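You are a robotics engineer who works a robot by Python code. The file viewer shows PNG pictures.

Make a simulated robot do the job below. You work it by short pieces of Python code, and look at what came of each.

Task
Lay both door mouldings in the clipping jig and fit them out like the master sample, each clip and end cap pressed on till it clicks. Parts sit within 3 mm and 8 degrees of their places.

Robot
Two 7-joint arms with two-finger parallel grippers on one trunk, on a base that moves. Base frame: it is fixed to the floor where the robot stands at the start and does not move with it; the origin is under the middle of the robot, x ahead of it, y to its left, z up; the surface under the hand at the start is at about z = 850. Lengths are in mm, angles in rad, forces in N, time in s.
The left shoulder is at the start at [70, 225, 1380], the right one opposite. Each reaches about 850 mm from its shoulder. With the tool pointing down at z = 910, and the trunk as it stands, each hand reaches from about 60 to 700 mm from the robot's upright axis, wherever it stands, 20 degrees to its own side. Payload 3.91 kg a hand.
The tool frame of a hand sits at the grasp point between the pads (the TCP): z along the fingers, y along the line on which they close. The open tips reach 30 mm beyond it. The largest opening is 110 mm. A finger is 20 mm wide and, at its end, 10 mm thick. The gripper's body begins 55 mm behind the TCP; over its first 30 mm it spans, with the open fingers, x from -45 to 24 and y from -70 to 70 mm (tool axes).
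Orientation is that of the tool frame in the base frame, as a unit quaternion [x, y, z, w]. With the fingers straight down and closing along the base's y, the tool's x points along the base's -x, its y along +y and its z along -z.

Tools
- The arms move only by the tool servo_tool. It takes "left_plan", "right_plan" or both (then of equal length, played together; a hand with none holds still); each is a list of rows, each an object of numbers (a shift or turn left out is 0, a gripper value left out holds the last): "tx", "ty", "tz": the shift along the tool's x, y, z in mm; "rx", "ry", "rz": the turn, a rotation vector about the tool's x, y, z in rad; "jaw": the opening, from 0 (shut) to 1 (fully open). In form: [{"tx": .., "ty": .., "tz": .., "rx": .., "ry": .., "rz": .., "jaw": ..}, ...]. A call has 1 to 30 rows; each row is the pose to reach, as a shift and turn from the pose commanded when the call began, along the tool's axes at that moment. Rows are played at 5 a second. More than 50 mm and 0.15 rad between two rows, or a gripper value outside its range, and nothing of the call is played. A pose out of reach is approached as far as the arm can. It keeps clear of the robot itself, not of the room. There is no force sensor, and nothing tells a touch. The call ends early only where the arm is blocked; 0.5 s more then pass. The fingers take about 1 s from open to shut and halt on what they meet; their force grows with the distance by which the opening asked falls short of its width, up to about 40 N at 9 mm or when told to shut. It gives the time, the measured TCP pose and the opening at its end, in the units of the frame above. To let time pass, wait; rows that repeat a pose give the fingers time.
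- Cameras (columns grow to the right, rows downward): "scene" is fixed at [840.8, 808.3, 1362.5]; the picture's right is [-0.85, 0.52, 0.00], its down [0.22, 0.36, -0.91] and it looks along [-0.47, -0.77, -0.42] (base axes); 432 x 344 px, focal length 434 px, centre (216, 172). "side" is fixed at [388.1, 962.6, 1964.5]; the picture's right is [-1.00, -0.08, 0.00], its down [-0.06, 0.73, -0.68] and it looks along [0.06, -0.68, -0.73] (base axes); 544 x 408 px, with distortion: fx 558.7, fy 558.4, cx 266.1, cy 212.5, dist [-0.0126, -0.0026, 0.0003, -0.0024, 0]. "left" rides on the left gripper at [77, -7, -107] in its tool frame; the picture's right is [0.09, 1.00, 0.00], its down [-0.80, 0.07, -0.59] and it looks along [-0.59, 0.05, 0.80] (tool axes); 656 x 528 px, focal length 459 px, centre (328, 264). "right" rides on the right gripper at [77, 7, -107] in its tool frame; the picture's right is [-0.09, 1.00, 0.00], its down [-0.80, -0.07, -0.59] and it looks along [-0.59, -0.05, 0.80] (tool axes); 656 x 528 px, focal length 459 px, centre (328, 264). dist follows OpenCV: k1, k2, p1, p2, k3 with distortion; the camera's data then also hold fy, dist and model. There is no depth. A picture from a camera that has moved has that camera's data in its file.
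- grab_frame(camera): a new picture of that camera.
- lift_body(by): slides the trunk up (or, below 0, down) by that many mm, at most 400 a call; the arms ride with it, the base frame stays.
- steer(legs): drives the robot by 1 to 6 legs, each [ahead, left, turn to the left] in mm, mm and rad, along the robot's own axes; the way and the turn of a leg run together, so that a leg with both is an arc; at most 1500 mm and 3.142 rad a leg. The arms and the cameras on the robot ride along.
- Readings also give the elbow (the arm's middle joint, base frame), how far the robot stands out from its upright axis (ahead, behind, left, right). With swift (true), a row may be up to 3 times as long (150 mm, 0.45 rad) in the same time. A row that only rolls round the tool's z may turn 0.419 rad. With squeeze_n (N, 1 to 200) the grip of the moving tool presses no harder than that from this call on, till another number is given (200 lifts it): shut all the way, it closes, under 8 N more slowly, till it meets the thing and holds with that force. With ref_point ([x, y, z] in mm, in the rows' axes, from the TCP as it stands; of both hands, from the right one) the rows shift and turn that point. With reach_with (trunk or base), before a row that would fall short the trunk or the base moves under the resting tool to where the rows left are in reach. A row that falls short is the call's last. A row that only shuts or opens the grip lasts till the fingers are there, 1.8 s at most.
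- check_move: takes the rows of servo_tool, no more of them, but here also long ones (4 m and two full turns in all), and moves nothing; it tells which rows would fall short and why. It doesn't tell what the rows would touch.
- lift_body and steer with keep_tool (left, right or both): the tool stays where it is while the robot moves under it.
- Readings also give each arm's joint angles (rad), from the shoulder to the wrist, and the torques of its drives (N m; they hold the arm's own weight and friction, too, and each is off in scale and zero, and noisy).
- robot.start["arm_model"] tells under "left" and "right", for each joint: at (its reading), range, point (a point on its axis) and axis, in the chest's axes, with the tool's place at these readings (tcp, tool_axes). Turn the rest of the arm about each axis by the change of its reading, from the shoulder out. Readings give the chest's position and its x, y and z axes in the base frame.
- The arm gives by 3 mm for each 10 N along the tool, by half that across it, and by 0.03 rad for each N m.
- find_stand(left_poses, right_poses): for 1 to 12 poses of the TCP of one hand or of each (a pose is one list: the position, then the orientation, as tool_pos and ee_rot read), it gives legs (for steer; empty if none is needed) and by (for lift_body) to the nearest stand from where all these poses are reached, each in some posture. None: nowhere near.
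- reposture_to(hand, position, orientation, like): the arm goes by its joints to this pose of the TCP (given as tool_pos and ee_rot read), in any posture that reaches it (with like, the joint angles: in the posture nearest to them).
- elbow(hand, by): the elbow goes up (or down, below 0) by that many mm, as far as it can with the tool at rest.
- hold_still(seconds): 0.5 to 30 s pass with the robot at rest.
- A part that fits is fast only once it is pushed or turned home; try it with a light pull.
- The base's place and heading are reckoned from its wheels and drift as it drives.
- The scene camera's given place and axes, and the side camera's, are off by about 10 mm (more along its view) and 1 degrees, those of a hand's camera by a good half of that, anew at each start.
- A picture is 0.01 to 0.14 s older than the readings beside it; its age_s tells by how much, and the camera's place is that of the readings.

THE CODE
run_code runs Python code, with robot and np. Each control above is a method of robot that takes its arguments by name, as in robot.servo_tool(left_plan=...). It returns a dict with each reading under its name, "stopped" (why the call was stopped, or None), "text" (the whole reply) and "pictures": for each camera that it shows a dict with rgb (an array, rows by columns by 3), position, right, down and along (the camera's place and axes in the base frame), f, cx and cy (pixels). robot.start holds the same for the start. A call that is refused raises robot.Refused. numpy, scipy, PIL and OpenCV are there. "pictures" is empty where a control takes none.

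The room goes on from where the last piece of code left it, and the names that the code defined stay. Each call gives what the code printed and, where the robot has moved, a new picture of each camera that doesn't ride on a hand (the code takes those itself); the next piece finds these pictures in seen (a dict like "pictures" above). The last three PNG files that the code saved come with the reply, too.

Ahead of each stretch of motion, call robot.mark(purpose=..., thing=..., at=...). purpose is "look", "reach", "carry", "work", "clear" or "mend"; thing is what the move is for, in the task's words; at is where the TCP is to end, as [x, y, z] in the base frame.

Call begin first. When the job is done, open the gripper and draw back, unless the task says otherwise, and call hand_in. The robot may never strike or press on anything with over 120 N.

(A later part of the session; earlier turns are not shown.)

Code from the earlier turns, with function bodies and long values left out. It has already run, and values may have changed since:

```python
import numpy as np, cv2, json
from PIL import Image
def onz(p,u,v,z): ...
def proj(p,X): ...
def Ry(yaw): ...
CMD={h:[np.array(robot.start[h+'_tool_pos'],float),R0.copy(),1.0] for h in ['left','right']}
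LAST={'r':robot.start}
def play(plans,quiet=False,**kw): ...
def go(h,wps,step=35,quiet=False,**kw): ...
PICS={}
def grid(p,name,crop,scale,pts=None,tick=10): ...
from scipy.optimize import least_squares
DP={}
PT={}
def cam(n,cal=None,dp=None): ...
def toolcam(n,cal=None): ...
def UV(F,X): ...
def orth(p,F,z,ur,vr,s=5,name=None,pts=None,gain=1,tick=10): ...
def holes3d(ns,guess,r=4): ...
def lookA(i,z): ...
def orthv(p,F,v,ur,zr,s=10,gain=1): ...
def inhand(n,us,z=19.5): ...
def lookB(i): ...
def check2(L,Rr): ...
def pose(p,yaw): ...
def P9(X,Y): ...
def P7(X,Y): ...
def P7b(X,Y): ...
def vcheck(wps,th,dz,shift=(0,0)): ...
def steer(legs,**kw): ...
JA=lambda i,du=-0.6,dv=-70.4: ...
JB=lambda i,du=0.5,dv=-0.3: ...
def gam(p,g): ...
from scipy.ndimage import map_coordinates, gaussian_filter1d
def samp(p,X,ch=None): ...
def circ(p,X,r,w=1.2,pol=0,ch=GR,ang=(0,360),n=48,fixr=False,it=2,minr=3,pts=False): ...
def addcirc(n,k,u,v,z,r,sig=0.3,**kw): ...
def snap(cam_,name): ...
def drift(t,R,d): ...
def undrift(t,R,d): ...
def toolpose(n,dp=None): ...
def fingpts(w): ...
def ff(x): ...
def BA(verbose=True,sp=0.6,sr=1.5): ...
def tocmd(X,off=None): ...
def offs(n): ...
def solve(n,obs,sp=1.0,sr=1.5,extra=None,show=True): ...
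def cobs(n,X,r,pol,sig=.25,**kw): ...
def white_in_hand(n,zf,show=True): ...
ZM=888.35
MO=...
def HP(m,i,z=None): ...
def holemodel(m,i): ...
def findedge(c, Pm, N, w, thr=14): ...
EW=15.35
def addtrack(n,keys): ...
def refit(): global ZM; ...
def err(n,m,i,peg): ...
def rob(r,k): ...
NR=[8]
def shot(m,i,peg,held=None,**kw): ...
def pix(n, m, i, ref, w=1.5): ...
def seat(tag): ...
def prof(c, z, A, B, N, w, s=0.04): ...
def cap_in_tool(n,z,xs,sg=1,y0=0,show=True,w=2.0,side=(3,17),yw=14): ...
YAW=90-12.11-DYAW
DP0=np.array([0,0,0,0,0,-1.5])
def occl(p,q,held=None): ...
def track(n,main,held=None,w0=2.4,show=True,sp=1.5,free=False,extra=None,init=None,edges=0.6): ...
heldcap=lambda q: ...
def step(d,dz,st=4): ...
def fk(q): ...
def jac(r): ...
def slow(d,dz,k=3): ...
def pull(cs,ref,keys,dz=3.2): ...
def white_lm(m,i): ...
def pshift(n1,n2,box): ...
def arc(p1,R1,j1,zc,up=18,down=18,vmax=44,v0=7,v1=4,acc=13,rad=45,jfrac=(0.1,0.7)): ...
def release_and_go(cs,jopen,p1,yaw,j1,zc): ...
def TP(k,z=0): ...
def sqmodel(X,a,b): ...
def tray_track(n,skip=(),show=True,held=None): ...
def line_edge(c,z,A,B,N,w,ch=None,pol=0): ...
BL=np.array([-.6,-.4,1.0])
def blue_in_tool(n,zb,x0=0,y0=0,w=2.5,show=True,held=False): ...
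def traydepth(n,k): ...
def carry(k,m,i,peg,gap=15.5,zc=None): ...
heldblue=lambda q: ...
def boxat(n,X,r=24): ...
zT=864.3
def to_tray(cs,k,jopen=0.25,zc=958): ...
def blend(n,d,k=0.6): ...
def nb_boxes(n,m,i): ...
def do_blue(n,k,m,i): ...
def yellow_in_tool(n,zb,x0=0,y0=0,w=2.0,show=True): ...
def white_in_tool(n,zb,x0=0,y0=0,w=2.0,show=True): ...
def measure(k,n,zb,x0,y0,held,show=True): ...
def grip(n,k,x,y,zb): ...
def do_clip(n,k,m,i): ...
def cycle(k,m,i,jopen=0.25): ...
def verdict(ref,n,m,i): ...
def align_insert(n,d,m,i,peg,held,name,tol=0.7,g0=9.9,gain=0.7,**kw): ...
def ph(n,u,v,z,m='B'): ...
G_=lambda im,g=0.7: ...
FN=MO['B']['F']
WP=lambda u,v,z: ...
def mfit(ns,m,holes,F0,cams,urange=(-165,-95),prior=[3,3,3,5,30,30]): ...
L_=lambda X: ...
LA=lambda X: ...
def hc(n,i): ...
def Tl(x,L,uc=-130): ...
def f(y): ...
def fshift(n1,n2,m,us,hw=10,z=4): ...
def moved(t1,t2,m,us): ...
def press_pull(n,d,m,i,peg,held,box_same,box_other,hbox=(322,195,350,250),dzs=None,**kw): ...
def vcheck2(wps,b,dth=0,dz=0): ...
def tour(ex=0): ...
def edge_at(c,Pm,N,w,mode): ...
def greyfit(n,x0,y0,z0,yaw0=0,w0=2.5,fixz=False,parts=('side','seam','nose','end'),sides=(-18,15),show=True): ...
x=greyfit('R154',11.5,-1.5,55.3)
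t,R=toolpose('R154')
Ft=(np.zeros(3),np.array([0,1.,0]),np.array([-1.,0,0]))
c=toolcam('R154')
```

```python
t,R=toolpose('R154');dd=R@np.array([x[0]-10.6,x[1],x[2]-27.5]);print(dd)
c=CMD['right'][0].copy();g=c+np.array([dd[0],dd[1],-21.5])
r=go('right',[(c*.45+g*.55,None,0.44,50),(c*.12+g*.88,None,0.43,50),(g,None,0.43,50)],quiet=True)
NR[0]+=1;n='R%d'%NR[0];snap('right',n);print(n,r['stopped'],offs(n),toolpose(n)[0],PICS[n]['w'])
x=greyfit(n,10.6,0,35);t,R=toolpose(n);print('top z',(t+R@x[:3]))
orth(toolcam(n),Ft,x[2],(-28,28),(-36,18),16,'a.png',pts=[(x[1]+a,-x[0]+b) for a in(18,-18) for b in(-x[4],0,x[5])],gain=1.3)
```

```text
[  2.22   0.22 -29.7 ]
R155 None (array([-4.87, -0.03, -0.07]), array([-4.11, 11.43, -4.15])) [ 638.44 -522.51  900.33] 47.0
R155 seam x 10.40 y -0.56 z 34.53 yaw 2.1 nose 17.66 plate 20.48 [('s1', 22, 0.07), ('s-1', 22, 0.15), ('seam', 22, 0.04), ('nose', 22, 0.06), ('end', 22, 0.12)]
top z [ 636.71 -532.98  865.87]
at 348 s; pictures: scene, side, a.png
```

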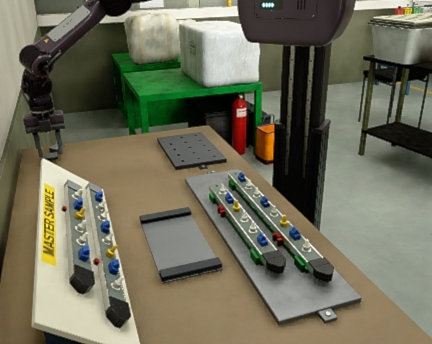

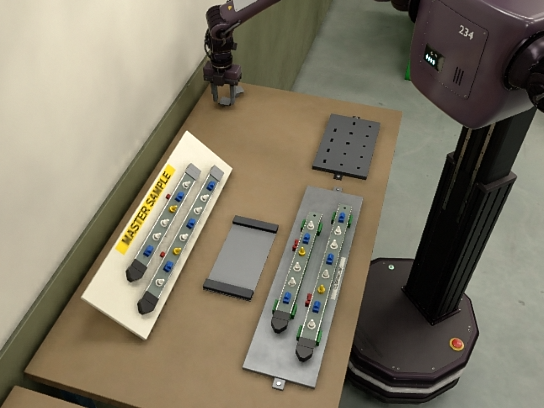

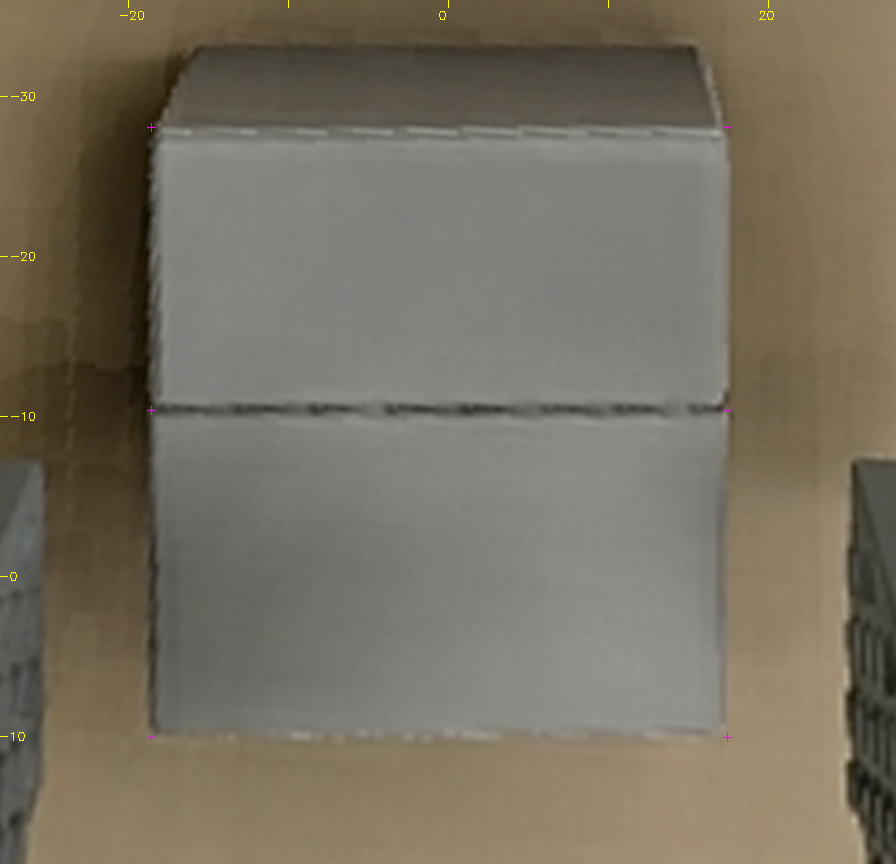

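```python
t,R=toolpose('R155');dd=R@np.array([x[0]-10.6,x[1],6.4])
c=CMD['right'][0].copy();g=c+np.array([dd[0]*.8,dd[1]*.8,-6.4])
r=go('right',[(c*.4+g*.6,None,0.41,50),(g,None,0.40,50),(g,None,0.0)],quiet=True)
NR[0]+=1;n='R%d'%NR[0];snap('right',n);print(n,r['stopped'],offs(n),toolpose(n)[0],PICS[n]['w'])
x=greyfit(n,10.6,0,27.6,sides=(1,16),parts=('side','seam','nose','end'));t,R=toolpose(n);print('top z',(t+R@x[:3]))
a=orth(toolcam(n),Ft,x[2],(-28,28),(-36,18),12,None,pts=[(x[1]+a,-x[0]+b) for a in(18,-18) for b in(-x[4],0,x[5])],gain=1.3)
b=orth(toolcam('R31'),Ft,27.4,(-28,28),(-36,18),12,None,gain=1.8)
Image.fromarray(np.hstack([a,b])).save('a.png')
grid(gam(PICS[n],.8),'b.png',(220,80,460,290),5)
```

```text
R156 None (array([-4.02,  0.42,  0.38]), array([-0.87,  4.07,  3.61])) [ 639.7  -522.    894.38] 34.9
R156 seam x 11.63 y -0.02 z 27.71 yaw -11.8 nose 17.61 plate 20.29 [('s1', 22, 0.05), ('s-1', 22, 0.06), ('seam', 22, 0.03), ('nose', 22, 0.05), ('end', 22, 0.13)]
top z [ 637.57 -533.48  866.69]
at 350 s; pictures: scene, side, a.png, b.png
```

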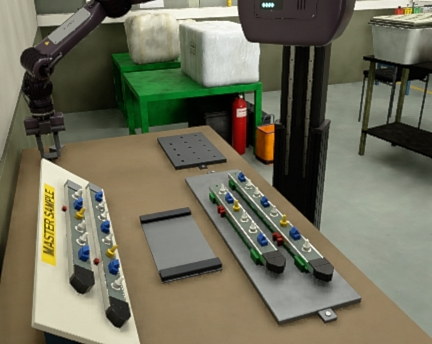

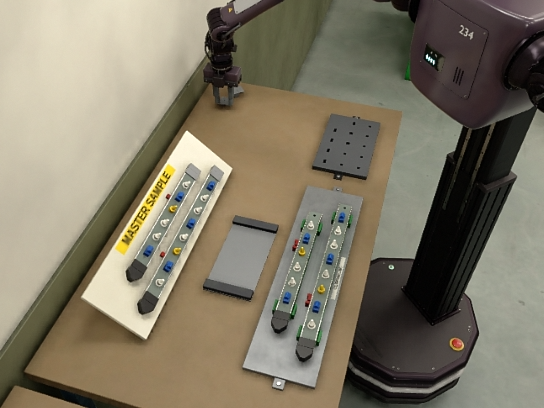

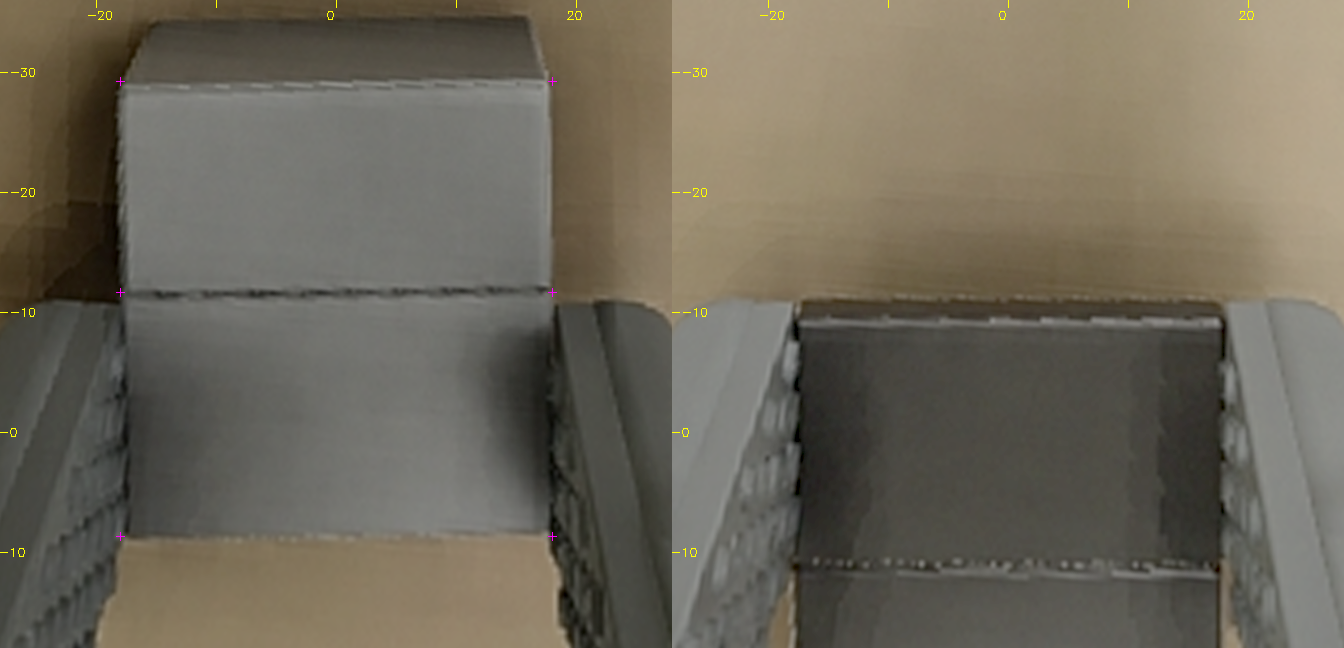

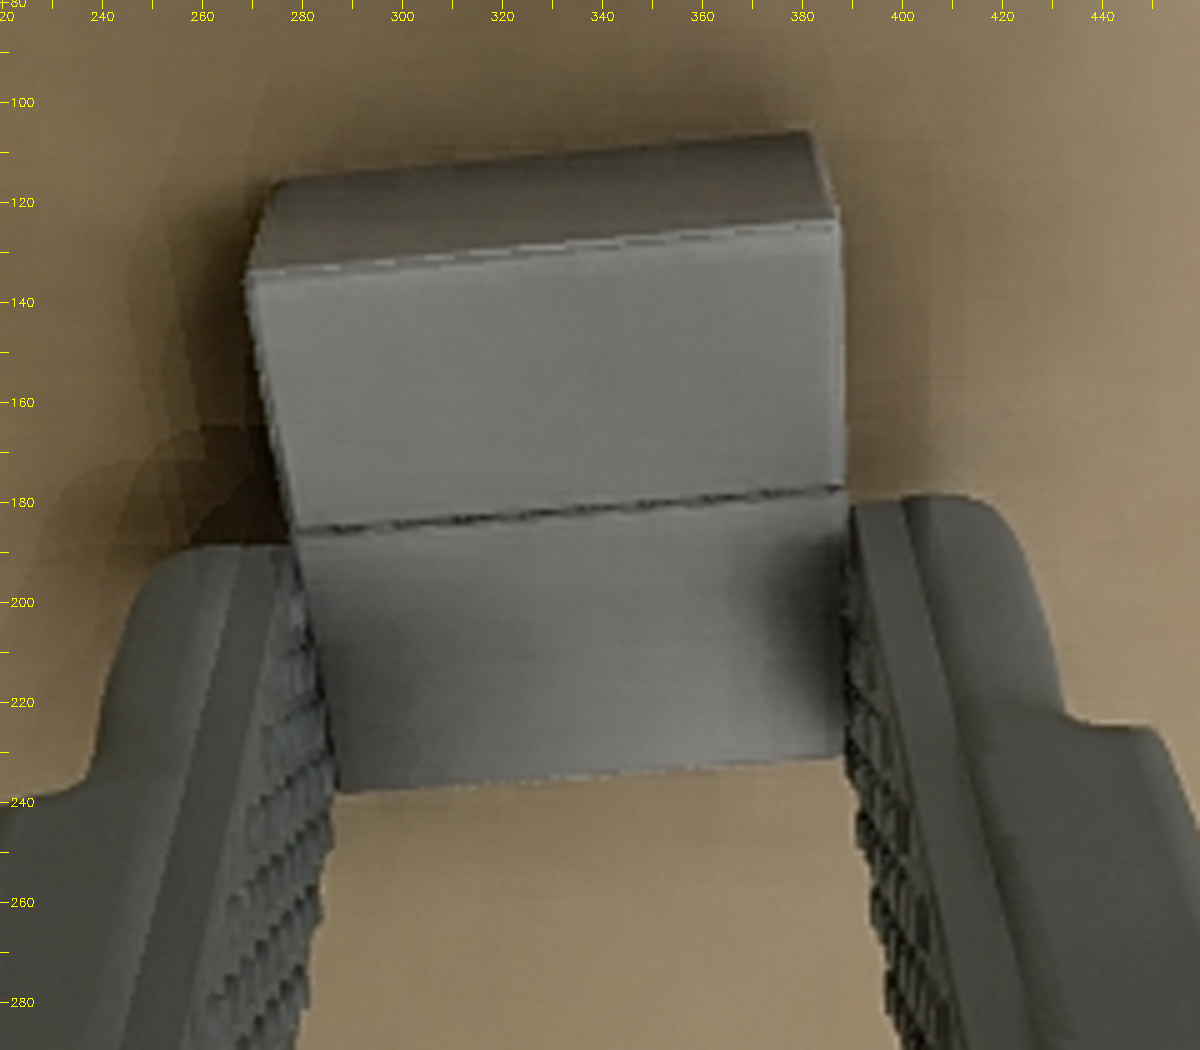

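```python
pegG=[x[0]-13.45,0.0,x[2]+3.0];m,i='A',0
Xt=HP(m,i,ZM+pegG[2])+MO[m]['F'][1]*(pegG[0]-0.4)
robot.mark(purpose='carry',thing='grey end cap',at=Xt.tolist())
g=tocmd(Xt+[0,0,21],np.array([-3.6,-1.5,2.2]));b=arc(g,YAW-0.2,None,952,up=20,down=6,v0=3,v1=3)
r=play({'right':b},quiet=True);print('carried',r['stopped'],'t',r['t'],'w',r['right_grip_width'],r['right_joint angles'])
NR[0]+=1;n='R%d'%NR[0];snap('right',n);DP[n]=np.r_[0,0,0,0,0,-1.5];print(n,offs(n));d=err(n,m,i,pegG)
x=greyfit(n,x[0],0,x[2],sides=(1,16));x=greyfit(n,x[0],0,27.7,sides=(1,16),fixz=True)
grid(gam(PICS[n],.8),'a.png',(0,0,656,380),2.2,proj(cam(n),np.array([HP('A',0),HP('B',0),HP('A',1),HP('B',1),WP(-146,-25.5,-7.5)])))
```

```text
carried None t 355.7 w 34.9 [1.299, 0.417, -1.955, 1.988, -1.208, -0.421, 2.321]
R157 (array([-5.7 ,  1.2 ,  3.88]), array([-5.81,  4.09,  2.14]))
R157 move needed u -1.59 v 2.72 | flange gap 22.67 off [-5.7   1.2   3.88] [-5.81  4.09  2.14]
R157 seam x 11.27 y 0.02 z 28.57 yaw -14.6 nose 17.34 plate 20.50 [('s1', 22, 0.04), ('s-1', 22, 0.04), ('seam', 22, 0.05), ('nose', 22, 0.36), ('end', 22, 0.14)]
R157 seam x 11.70 y 0.04 z 27.70 yaw -14.0 nose 17.23 plate 20.37 [('s1', 22, 0.08), ('s-1', 22, 0.12), ('seam', 22, 0.04), ('nose', 22, 0.35), ('end', 22, 0.14)]
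at 356 s; pictures: scene, side, a.png
```

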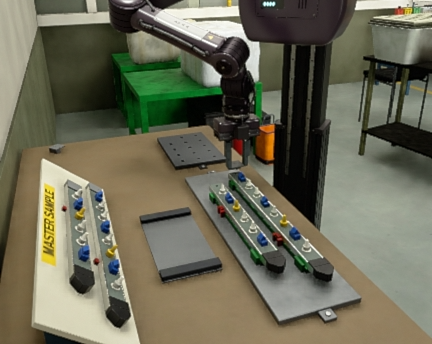

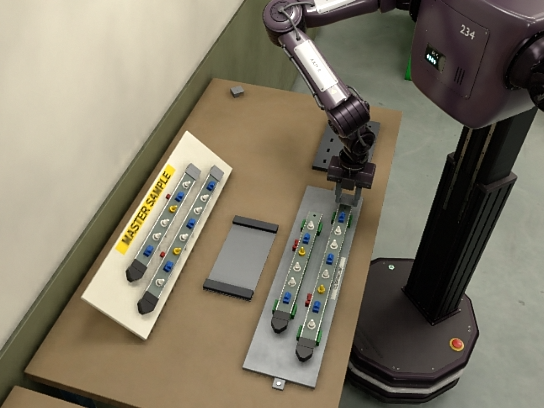

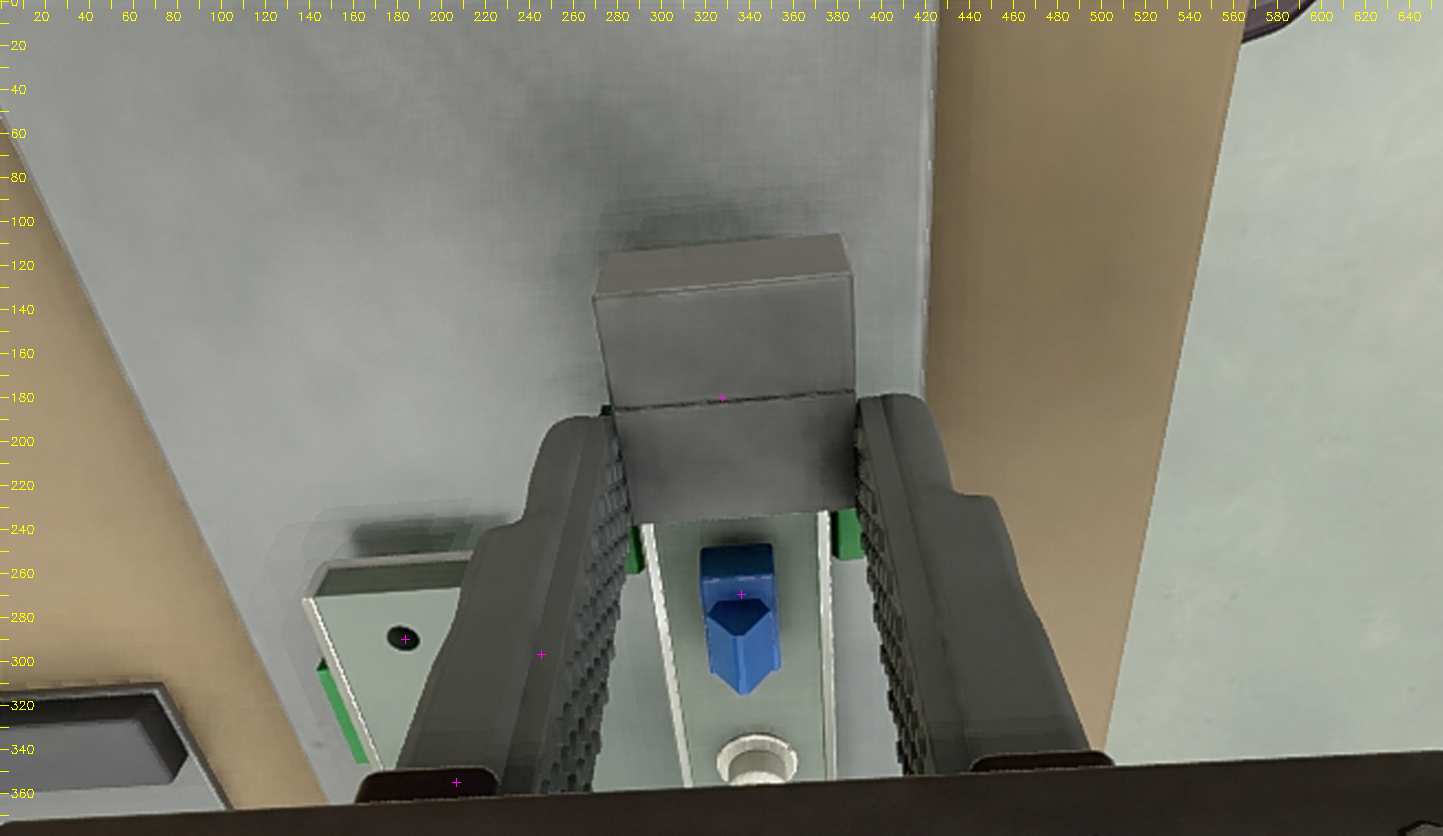

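```python
def toolmask(n,boxes=()):
    p=PICS[n];c=toolcam(n);w=p['w']/2+(0.4 if boxes else 0);M=np.zeros(p['rgb'].shape[:2],np.uint8)
    def hull(Pt): cv2.fillConvexPoly(M,cv2.convexHull(proj(c,np.array(Pt,float)).round().astype(np.int32)),1)
    for s in(1,-1):
        hull([[x_,s*(w+t),z] for x_ in(10.3,-10.3) for t,z in((-.3,30.2),(13.5,30.2),(-.3,8),(14,8))])
        hull([[x_,s*(w+t),z] for x_ in(10.3,-10.3) for t,z in((-.3,10),(19.5,10),(-.3,-40),(22,-40))])
    for (x0,x1,hy,z0,z1) in boxes: hull([[a,b,z] for a in(x0,x1) for b in(hy,-hy) for z in(z0,z1)])
    cv2.fillConvexPoly(M,np.array([[0,366],[656,335],[656,528],[0,528]],np.int32),1)
    M[:2]=1;M[:,:2]=1;M[:,-2:]=1
    return cv2.dilate(M,np.ones((3,3),np.uint8))
CAPBOX=lambda xs,z:((xs-20.6,xs,18.1,z,z+3),(xs,xs+17.8,18.1,z,z+16))
CLIPBOX=((-13,13,9.5,8,34),)
def seg(a,b,N,k=None):
    a,b=np.array(a,float),np.array(b,float);k=k or max(5,int(np.linalg.norm(b-a)/(1 if np.linalg.norm(b-a)<40 else 4)));return np.linspace(a,b,k),np.tile(np.array(N,float),(k,1))
def ring(u,r,z=0,ang=(0,360)):
    a=np.radians(np.arange(ang[0],ang[1],11.25));N=np.stack([np.cos(a),np.sin(a),0*a],-1);return N*r+[u,0,z],N
for n in('R152','R157'):
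    print(n,[ (q,L_(onz(cam(n),*q,864))) for q in ([(112,0),(188,240),(503,0),(478,220)] if n=='R152' else[(0,50),(148,362),(425.5,0),(419.5,178)])])
c=cam('R152');print('blue',[L_(onz(c,*q,ZM+z))-L_(HP('A',1))*[1,1,0] for q,z in(((398,167),0),((428.5,164.5),0),((397.3,179),8),((399.5,224),8))],BL)
Image.fromarray(np.hstack([grid(gam(PICS['R152'],.8),None,(380,150,450,240),8),grid(gam(PICS['R157'],.8),None,(300,235,370,325),8)])).save('a.png')
im=PICS['R157']['rgb'].copy();M=toolmask('R157',CAPBOX(11.5,28));im[M>0]=im[M>0]//2+[60,0,0]
im2=PICS['R152']['rgb'].copy();M=toolmask('R152');im2[M>0]=im2[M>0]//2+[60,0,0]
Image.fromarray(np.hstack([im,im2])[:400]).save('b.png')
```

```text
R152 [((112, 0), array([-246.76,   47.66,  -24.05])), ((188, 240), array([-130.93,   48.31,  -24.05])), ((503, 0), array([-233.12, -108.3 ,  -24.05])), ((478, 220), array([-130.63, -109.15,  -24.05]))]
R157 [((0, 50), array([-258.85,   48.22,  -24.05])), ((148, 362), array([-86.69,  47.49, -24.05])), ((425.5, 0), array([-261.95, -109.03,  -24.05])), ((419.5, 178), array([-193.89, -109.16,  -24.05]))]
blue [array([-11.19,   6.49,   0.  ]), array([-11.24,  -6.7 ,   0.  ]), array([-9.46,  7.7 ,  8.  ]), array([13.06,  6.67,  8.  ])] [-0.6 -0.4  1. ]
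at 356 s; pictures: a.png, b.png
```

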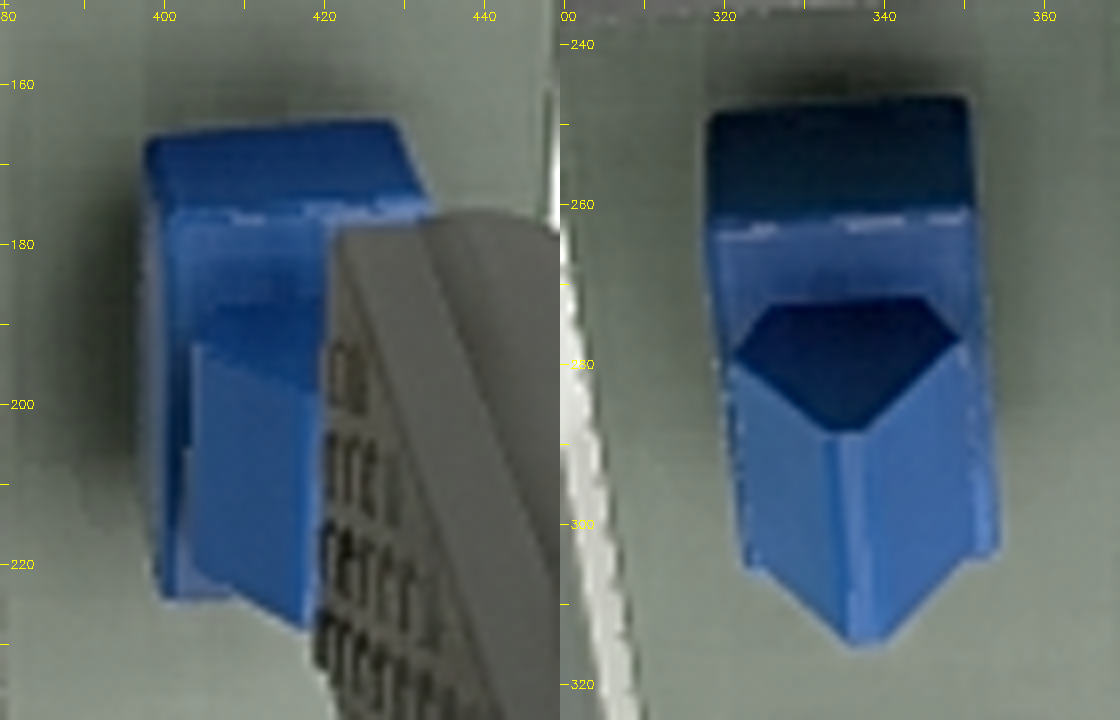

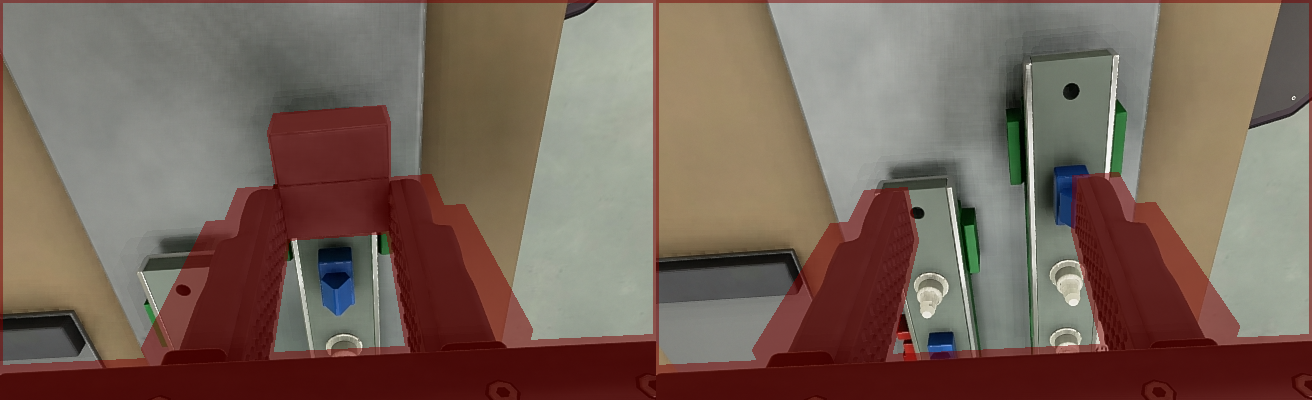

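```python
def toolmask(n,boxes=()):
    p=PICS[n];c=toolcam(n);w=p['w']/2+(0.4 if boxes else 0);M=np.zeros(p['rgb'].shape[:2],np.uint8)
    def hull(Pt): cv2.fillConvexPoly(M,cv2.convexHull(proj(c,np.array(Pt,float)).round().astype(np.int32)),1)
    for s in(1,-1):
        hull([[x_,s*(w+t),z] for x_ in(10.3,-10.3) for t,z in((-.3,30.2),(12.3,30.2),(-.3,8),(12.5,8))])
        hull([[x_,s*(w+t),z] for x_ in(10.3,-10.3) for t,z in((-.3,10),(16,10),(-.3,-40),(12,-40))])
    for (x0,x1,hy,z0,z1) in boxes: hull([[a,b,z] for a in(x0,x1) for b in(hy,-hy) for z in(z0,z1)])
    cv2.fillConvexPoly(M,np.array([[0,366],[656,335],[656,528],[0,528]],np.int32),1)
    for a,b in((158,228),(438,508)): M[338:,a:b]=1 if 34<p['w']<36 else M[338:,a:b]
    M[:2]=1;M[:,:2]=1;M[:,-2:]=1
    return cv2.dilate(M,np.ones((3,3),np.uint8))
FE={}   # name: frame, points, normals, mode, sigma, prior on offset
FE['plL']=('J',*seg((-272,48,-24),(-80,48,-24),(0,1,0)),'g',.25,2)
FE['plR']=('J',*seg((-272,-109,-24),(-120,-109,-24),(0,-1,0)),'g',.25,2)
for m,v0,u0 in(('A',-70,-196),('B',0,-146)):
    for s in(1,-1):
        nm=m+'w%+d'%s
        FE[nm+'o']=('J',*seg((u0+2,v0+25.5*s,-7.5),(u0+28,v0+25.5*s,-7.5),(0,s,0),14),'g',.2,.3)
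        FE[nm+'r']=('J',*seg((u0+30,v0+22*s,-7.5),(u0+30,v0+24.5*s,-7.5),(1,0,0)),'g',.15,.3)
        FE[nm+'f']=('J',*seg((u0,v0+22*s,-7.5),(u0,v0+24.5*s,-7.5),(-1,0,0)),'g',.2,.3)
        U0=MO[m]['U'][0];FE[m+'e%+d'%s]=(m,*seg((U0-9,s*EW,0),(U0+110,s*EW,0),(0,-s,0),40),'f',.3,.2)
    FE[m+'h']=(m,*ring(U0,3.2),'f',.12,.3)
    FE[m+'end']=(m,*seg((U0-12,-13,0),(U0-12,13,0),(-1,0,0),14),'g',.2,.7)
FE['A1f']=('A',*seg((-176.1,-5,0),(-176.1,5,0),(-1,0,0)),'g',.12,.4)
FE['A2r']=('A',*ring(-117.86,8.95,1.65,(125,236)),'g',.25,.3)
FE['B1r']=('B',*ring(-115,8.95,1.65,(100,261)),'g',.2,.3)
MS={'A':np.array([0.2,-70.3,0.]),'B':np.array([-.6,-.4,0.])};FO={k:0. for k in FE};ZP=[0.]
def place(fr,L,ms,zp=0):
    L=np.array(L,float)
    if fr!='J':
        u0=MO[fr]['U'][0];a=ms[fr][2]/1000;L=L+np.c_[ms[fr][0]-a*L[:,1],ms[fr][1]+a*(L[:,0]-u0),0*L[:,0]]
    return FN[0]+L[:,:1]*FN[1]+L[:,1:2]*FN[2]+np.array([0,0,1.])*(ZM+L[:,2:3]+zp)
def detect(n,boxes,w,skip=()):
    c=cam(n);M=toolmask(n,boxes);out=[]
    def free(Pt):
        q=proj(c,Pt).round().astype(int);ok=(q[:,0]>0)&(q[:,0]<655)&(q[:,1]>0)&(q[:,1]<527);ok[ok]=M[q[ok,1],q[ok,0]]==0;return ok
    for k,(fr,L,Nl,mode,sg,pr) in FE.items():
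        if any(k.startswith(s) for s in skip): continue
        zp=ZP[0] if k[:2]=='pl' else 0
        Pm=place(fr,L+Nl*FO[k],MS,zp);N=place(fr,L+Nl*(FO[k]+1),MS,zp)-Pm;g=free(Pm-N*w)&free(Pm+N*(w+.3))
        if k[1:2]=='w':   # wall tops hidden by their moulding
            cv=UV(FN,c['position'])[1];v0=-70 if k[0]=='A' else 0;s=int(k[2:4]);hid=18+(s*(v0-cv)+18)*7.5/(c['position'][2]-ZM)
            g&=np.abs(L[:,1]-v0)>hid+(1.2 if k[-1]=='o' else .6)
        if g.sum()<3: continue
        s=findedge(c,Pm[g],N[g],w,thr=14 if k[1]=='h' else 20) if mode=='f' else edge_at(c,Pm[g],N[g],w,'g');h=np.isfinite(s)
        if h.sum()>=3: out.append((k,L[g][h],Nl[g][h],proj(c,(Pm[g]+N[g]*np.nan_to_num(s)[:,None])[h])))
    return out
def fres(c,ob,ms,fo,zp):
    k,L,Nl,q=ob;fr=FE[k][0];z=zp if k[:2]=='pl' else 0;Pm=place(fr,L+Nl*fo,ms,z);N=place(fr,L+Nl*(fo+1),ms,z)-Pm
    d=c['along']+((q[:,:1]-c['cx'])/c['f'])*c['right']+((q[:,1:]-c['cy'])/c['f'])*c['down']
    E=c['position']+d*((Pm[:,2]-c['position'][2])/d[:,2])[:,None];return((E-Pm)*N).sum(1)
def wres(r,k,kk):
    # points of one feature share most of their error
    sg=FE[k][4];return rob(r/sg,kk)*min(1,np.sqrt((16 if k[1]=='h' else 6)/len(r)))
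def bundle(pics,ws=(1.6,.9,.6),sp=1.5):
    ns=list(pics);ks=list(FE)
    for w,kk in zip(ws,(4,2,1.5)):
        ob={n:detect(n,pics[n][0],w,pics[n][1]) for n in ns}
        def un(x): return {n:x[6*i:6*i+6] for i,n in enumerate(ns)},dict(A=x[-7:-4],B=x[-4:-1]),dict(zip(ks,x[6*len(ns):-7])),x[-1]
        def f(x):
            dp,ms,fo,zp=un(x);out=[np.array([fo[k]/FE[k][5] for k in ks]),(ms['A']-[0,-70,0])/[1,1,2],ms['B']/[1,1,2],[zp/3]]
            for n in ns:
                c=cam(n,None,dp[n]);out.append((dp[n]-DP0)/[sp,sp,.8,1.2,1.2,2.5]);out+=[wres(fres(c,o,ms,fo[o[0]],zp),o[0],kk) for o in ob[n]]
            return np.concatenate(out)
        o=least_squares(f,np.concatenate([DP[n] for n in ns]+[[FO[k] for k in ks],MS['A'],MS['B'],ZP]));dp,ms,fo,zp=un(o.x)
        DP.update({n:v.copy() for n,v in dp.items()});MS.update({k:v.copy() for k,v in ms.items()});FO.update(fo);ZP[0]=zp
    for n in ns: print(n,DP[n],' '.join('%s:%d:%.2f'%(b[0],len(b[1]),np.median(fres(cam(n),b,MS,FO[b[0]],ZP[0]))) for b in ob[n]))
    print(MS,ZP,{k:round(v,2) for k,v in FO.items()});return o
def pegerr(n,m,peg,show=True):
    t,R=toolpose(n);X=place(m,[[MO[m]['U'][0],0,0]],MS)[0];d=X-(t+R@np.array(peg))
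    if show: print(n,'move needed u %.2f v %.2f | gap %.2f'%(d@FN[1],d@FN[2],-d[2]),'yaw vs nest %.1f'%(1000*(-R[:,0]@FN[2])),'tilt',(1000*R[:,2]@np.array([FN[1],FN[2]]).T).round(1),'off',offs(n)[0])
    return d
DPkeep={n:DP[n].copy() for n in('R139','R146','R148','R149','R152','R157')}
PB={'R139':(CLIPBOX,('B1r','A1f')),'R146':(CLIPBOX,('A1f',)),'R148':(CLIPBOX,('A1f',)),'R152':((),()),'R157':(CAPBOX(11.5,28),())}
o=bundle(PB);pegG=[11.5-13.45,0,31.1];d=pegerr('R157','A',pegG)
```

```text
R139 [-0.87  0.09  0.28 -0.45  1.58 -1.15] plL:24:-0.12 plR:11:-0.13 Aw+1r:5:-0.08 Ae+1:24:0.01 Ae-1:23:0.04 Bw+1o:14:0.19 Bw+1r:5:0.05 Bw+1f:5:-0.06 Be+1:17:-0.09 Bw-1o:14:0.01 Bw-1r:5:0.14 Bw-1f:5:-0.05 Be-1:17:-0.44 Bh:32:0.01 Bend:14:0.05 A2r:10:-0.00
R146 [-1.21  0.26  0.15  0.81 -1.29 -2.99] plL:33:0.06 plR:25:0.07 Aw+1o:14:-0.05 Aw+1r:5:0.00 Aw+1f:5:0.01 Ae+1:17:-0.02 Aw-1o:14:0.10 Aw-1r:5:0.07 Aw-1f:5:-0.02 Ae-1:17:-0.09 Ah:32:0.01 Aend:14:-0.00 Bw+1o:14:-0.01 Bw+1r:3:-0.21 Bw+1f:3:0.02 Be+1:29:0.02 Bw-1o:14:0.03 Bw-1r:5:0.00 Bw-1f:5:-0.04 Be-1:28:0.15 Bh:32:0.00 Bend:14:0.00 B1r:15:0.02
R148 [-0.48  0.34  0.69  0.86 -1.06 -2.08] plL:32:0.03 plR:25:0.03 Aw+1o:14:-0.05 Aw+1f:5:-0.15 Ae+1:16:-0.11 Aw-1o:14:0.06 Aw-1r:5:0.03 Aw-1f:5:0.02 Ae-1:16:-0.09 Ah:32:0.00 Aend:14:-0.01 Bw+1o:14:-0.07 Be+1:25:-0.07 Bw-1o:14:0.05 Bw-1r:5:-0.05 Bw-1f:5:0.05 Be-1:26:0.14 Bh:32:-0.02 Bend:14:0.03 B1r:15:-0.03
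R152 [-0.99  0.35 -0.41  0.27  1.44 -1.87] plL:26:-0.09 plR:22:-0.15 Aw+1o:14:0.36 Aw+1r:5:0.05 Aw+1f:5:-0.01 Ae+1:40:0.11 Aw-1o:14:-0.29 Aw-1f:5:0.08 Ae-1:15:-0.13 Ah:32:0.00 Aend:14:-0.00 Be+1:13:0.11 Bw-1o:14:-0.19 Bw-1r:5:-0.03 Bw-1f:5:0.15 Be-1:34:0.21 Bh:21:0.00 Bend:8:-0.04 A1f:10:0.06 A2r:9:-0.08 B1r:15:0.05
R157 [ 0.51  0.01 -0.79  1.54  0.16 -2.2 ] plL:41:0.13 plR:16:0.38 Ae+1:22:-0.03 Aw-1r:3:-0.14 Ae-1:22:0.10 Bw+1o:11:-0.07 Bw+1f:3:0.00 Be+1:13:0.11 Bh:31:0.06 Bend:14:-0.06 A1f:10:-0.07 A2r:10:0.09
{'A': array([ -0.61, -70.12,   0.03]), 'B': array([-1.27, -0.14, -1.02])} [np.float64(-2.119439567826552)] {'plL': np.float64(0.84), 'plR': np.float64(-0.27), 'Aw+1o': np.float64(-0.1), 'Aw+1r': np.float64(-0.09), 'Aw+1f': np.float64(-0.21), 'Ae+1': np.float64(-0.01), 'Aw-1o': np.float64(-0.15), 'Aw-1r': np.float64(-0.19), 'Aw-1f': np.float64(-0.08), 'Ae-1': np.float64(-0.12), 'Ah': np.float64(0.04), 'Aend': np.float64(0.06), 'Bw+1o': np.float64(-0.15), 'Bw+1r': np.float64(-0.05), 'Bw+1f': np.float64(-0.29), 'Be+1': np.float64(0.16), 'Bw-1o': np.float64(-0.22), 'Bw-1r': np.float64(-0.19), 'Bw-1f': np.float64(-0.09), 'Be-1': np.float64(0.35), 'Bh': np.float64(0.2), 'Bend': np.float64(-0.04), 'A1f': np.float64(0.33), 'A2r': np.float64(0.05), 'B1r': np.float64(-0.06)}
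R157 move needed u -2.73 v 2.62 | gap 21.49 yaw vs nest 2.2 tilt [-5.1 -3.2] off [-5.19  1.21  3.09]
at 356 s; pictures: none, as the robot has not moved
```

```python
def track2(n,boxes,skip=(),main=None,sm=0.02,show=True,w0=1.8,init=None):
    DP[n]=np.array(init if init is not None else DP.get(n,DP0),float);sh=np.zeros(2);M0={k:v.copy() for k,v in MS.items()}
    ms=lambda s:{k:(v+[s[0],s[1],0] if k==main else v) for k,v in M0.items()}
    for w,kk in((w0,5),(.9,2),(.6,1.5)):
        MS.update(ms(sh));ob=detect(n,boxes,w,skip)
        def f(x):
            c=cam(n,None,x[:6]);return np.concatenate([(x[:6]-DP0)/[1.5,1.5,.8,1.2,1.2,2.5],x[6:]/sm]+[wres(fres(c,o,ms(x[6:]),FO[o[0]],ZP[0]),o[0],kk) for o in ob])
        o=least_squares(f,np.r_[DP[n],sh]);DP[n]=o.x[:6];sh=o.x[6:]
    MS.update(ms(sh));sd=np.sqrt(np.diag(np.linalg.inv(o.jac.T@o.jac)))
    if show: print(n,'dp',DP[n],'sh',sh,'sd',sd[:3],' '.join('%s:%d:%.2f'%(b[0],len(b[1]),np.median(fres(cam(n),b,MS,FO[b[0]],ZP[0]))) for b in ob))
keep=DP['R157'].copy()
for sk in((),('pl',),('B',),('A',),('plR',)):
    track2('R157',CAPBOX(11.5,28),sk,show=False,init=keep);print(sk,end=' ');pegerr('R157','A',pegG)
track2('R157',CAPBOX(11.5,28),init=keep);d=pegerr('R157','A',pegG)
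def shot2(m,peg,xs,skip=(),sm=0.02,**kw):
    prev='R%d'%NR[0];NR[0]+=1;n='R%d'%NR[0];snap('right',n)
    track2(n,CAPBOX(xs,peg[2]-3),skip,main=m,sm=sm,init=np.r_[DP[prev][:2]*.5,0,0,0,DP0[5]],**kw);return n,pegerr(n,m,peg)
e=d-FN[1]*0.3
slow(e*0.8,-(-d[2]-14.6),4)
n,d=shot2('A',pegG,11.5)
x=greyfit(n,11.5,0,28.1,sides=(1,16),fixz=True)
grid(gam(PICS[n],.8),'a.png',(100,60,500,380),3.2,np.vstack([o[3] for o in detect(n,CAPBOX(11.5,28),.6)]))
```

```text
() R157 move needed u -2.70 v 2.66 | gap 21.57 yaw vs nest 2.5 tilt [-5.3 -3.4] off [-5.23  1.19  3.17]
('pl',) R157 move needed u -2.56 v 2.81 | gap 21.84 yaw vs nest 3.1 tilt [-6.  -3.1] off [-5.41  1.11  3.44]
('B',) R157 move needed u -2.85 v 2.57 | gap 21.37 yaw vs nest 1.1 tilt [-5.2 -3.1] off [-5.12  1.31  2.97]
('A',) R157 move needed u -3.12 v 2.43 | gap 21.03 yaw vs nest 2.8 tilt [-5.8 -2.6] off [-4.93  1.57  2.63]
('plR',) R157 move needed u -2.62 v 2.79 | gap 21.76 yaw vs nest 3.3 tilt [-5.6 -3.4] off [-5.38  1.15  3.36]
R157 dp [ 0.47 -0.01 -0.71  1.39  0.34 -2.47] sh [0. 0.] sd [0.11 0.13 0.17] plL:41:0.15 plR:16:0.35 Ae+1:22:0.00 Aw-1r:3:-0.11 Ae-1:22:0.09 Bw+1o:11:-0.06 Bw+1f:3:0.01 Be+1:13:0.08 Bh:31:0.06 Bend:14:-0.08 A1f:10:-0.05 A2r:10:0.06
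R157 move needed u -2.70 v 2.66 | gap 21.57 yaw vs nest 2.5 tilt [-5.3 -3.4] off [-5.23  1.19  3.17]
R158 dp [ 0.93 -0.41  0.4   1.19 -0.62 -2.89] sh [0.01 0.  ] sd [0.1  0.15 0.17] plL:38:0.11 plR:15:0.31 Aw+1r:5:-0.27 Ae+1:21:-0.03 Ae-1:21:0.13 Bw+1o:7:-0.11 Be+1:9:0.15 Bh:29:0.05 Bend:12:-0.18 A1f:10:-0.06
R158 move needed u 0.88 v 0.09 | gap 13.62 yaw vs nest 3.4 tilt [-5.5 -1.9] off [-5.11 -0.04  2.19]
R158 seam x 11.50 y 0.05 z 28.10 yaw -13.7 nose 17.26 plate 20.46 [('s1', 22, 0.08), ('s-1', 22, 0.1), ('seam', 22, 0.04), ('nose', 22, 0.39), ('end', 22, 0.13)]
at 357 s; pictures: scene, side, a.png
```

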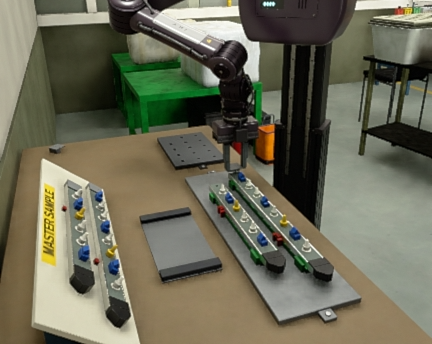

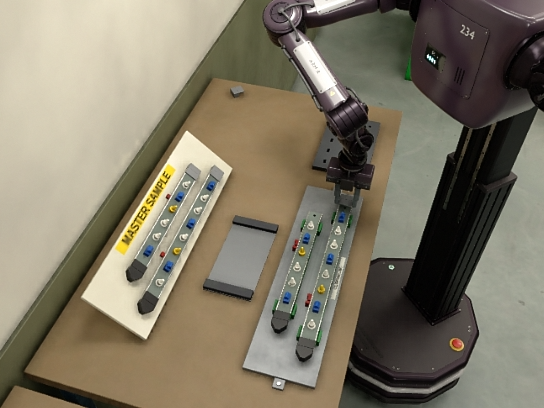

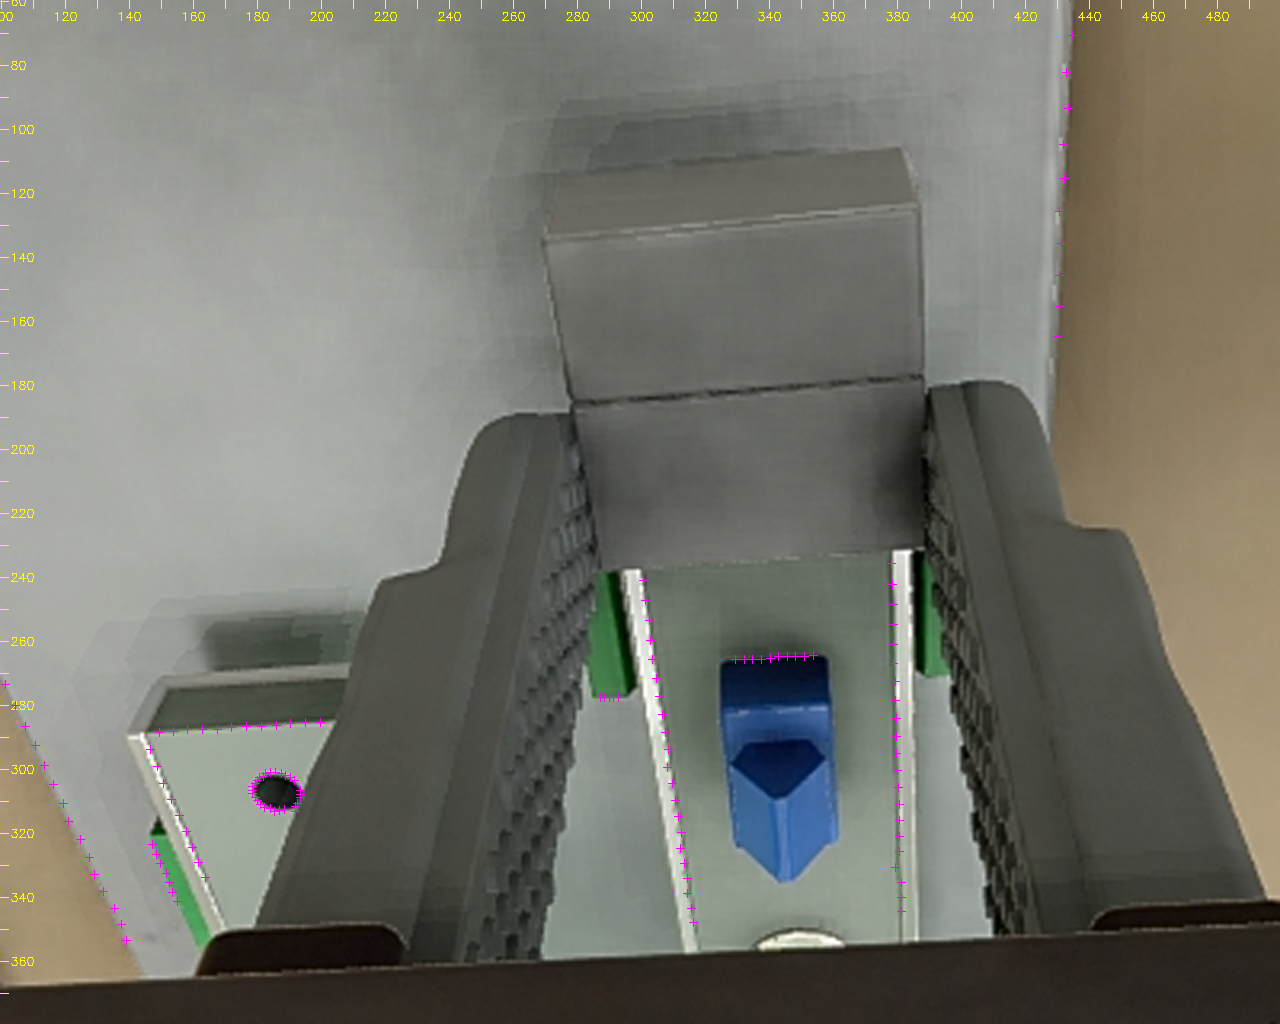

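```python
c=CMD['right'][0].copy();e=c+FN[1]*0.3+[0,0,-(-d[2]-9.9)];Ya=YAW-0.2
r=play({'right':[(c+(e-c)*s,Ry(Ya-0.55*s),0.0) for s in(.5,.87,1)]},quiet=True)
n,d=shot2('A',pegG,11.5);print(r['right_joint torques'])
x=greyfit(n,11.5,0,28.1,sides=(1,16),fixz=True)
```

```text
R159 dp [-0.9  -0.64 -0.02  1.16 -0.82 -2.09] sh [0.01 0.  ] sd [0.1  0.15 0.17] plL:36:0.08 plR:16:0.28 Aw+1r:5:-0.21 Ae+1:20:0.01 Ae-1:20:0.09 Bw+1o:7:-0.11 Be+1:7:0.05 Bh:25:0.05 Bend:12:-0.14 A1f:10:-0.04
R159 move needed u 1.33 v 0.05 | gap 9.60 yaw vs nest 12.5 tilt [-6.6 -2.1] off [-5.23 -0.73  1.9 ]
[17.75, -0.3, 5.86, 2.45, -0.13, 0.0, 0.03]
R159 seam x 11.50 y 0.02 z 28.10 yaw -13.7 nose 17.25 plate 20.44 [('s1', 22, 0.04), ('s-1', 22, 0.14), ('seam', 22, 0.04), ('nose', 22, 0.39), ('end', 22, 0.16)]
at 357 s; pictures: scene, side
```

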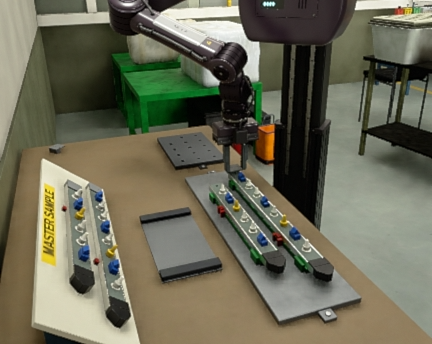

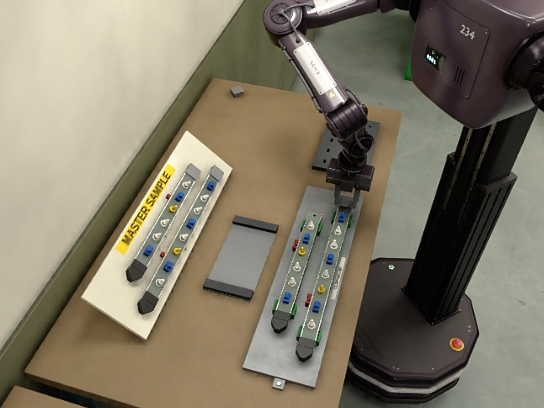

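```python
slow(d*0.85,0,2)
n,d=shot2('A',pegG,11.5);print(LAST['r']['right_joint torques'])
```

```text
R160 dp [-0.65 -0.13 -0.61  1.02 -0.28 -2.04] sh [0.   0.01] sd [0.1  0.15 0.18] plL:35:0.09 plR:16:0.28 Aw+1r:5:-0.17 Ae+1:20:-0.09 Ae-1:20:0.21 Bw+1o:8:-0.14 Be+1:8:0.03 Bh:30:0.02 Bend:12:-0.08 A1f:10:-0.03
R160 move needed u -0.50 v 0.04 | gap 9.65 yaw vs nest 11.5 tilt [-7.4 -2.9] off [-5.06 -0.03  1.94]
[18.5, 0.35, 6.09, 2.45, 0.03, 0.13, -0.06]
at 358 s; pictures: scene, side
```

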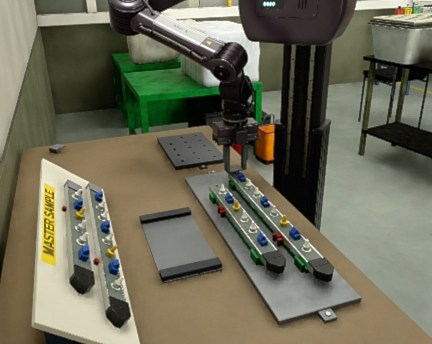

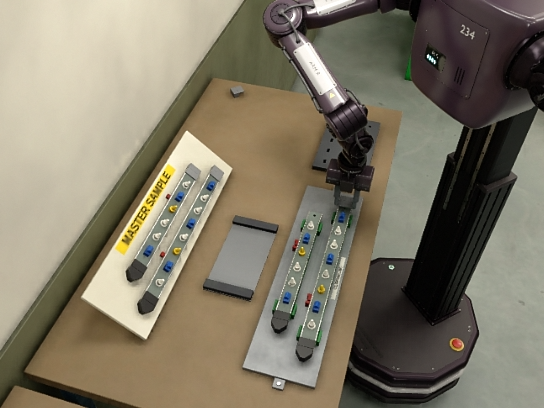

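```python
robot.mark(purpose='work',thing='grey end cap',at=(toolpose(n)[0]+d).tolist())
c=CMD['right'][0]+np.array([d[0],d[1],0])*0.4
go('right',[(c+[0,0,-1.2],None,None),(c+[0,0,d[2]+0.5],None,None,2.8)],quiet=True)
n,d=shot2('A',pegG,11.5,sm=0.3);print(LAST['r']['right_joint torques'])
x=greyfit(n,11.5,0,28.1,sides=(1,16),fixz=True)
grid(gam(PICS[n],.8),'a.png',(100,60,500,380),3.2,np.vstack([o[3] for o in detect(n,CAPBOX(11.5,28),.6)]))
```

```text
R161 dp [-0.19  0.16  0.    0.33 -0.22 -4.14] sh [-0.22  0.41] sd [0.12 0.19 0.18] plL:31:-0.04 plR:17:0.15 Aw+1r:5:-0.09 Ae+1:19:0.02 Ae-1:19:0.09 Bw+1o:6:-0.10 Be+1:7:-0.05 Bh:27:0.03 Bend:12:-0.10 A1f:10:-0.01
R161 move needed u -1.19 v -0.30 | gap 1.47 yaw vs nest 14.8 tilt [-5.1 -3.3] off [-4.22  0.41  2.9 ]
[17.27, 0.6, 4.84, 2.63, -0.53, 0.25, 0.05]
R161 seam x 11.51 y -0.07 z 28.10 yaw -10.3 nose 17.64 plate 20.48 [('s1', 22, 0.05), ('s-1', 22, 0.12), ('seam', 22, 0.0), ('nose', 22, 0.06), ('end', 22, 0.14)]
at 359 s; pictures: scene, side, a.png
```

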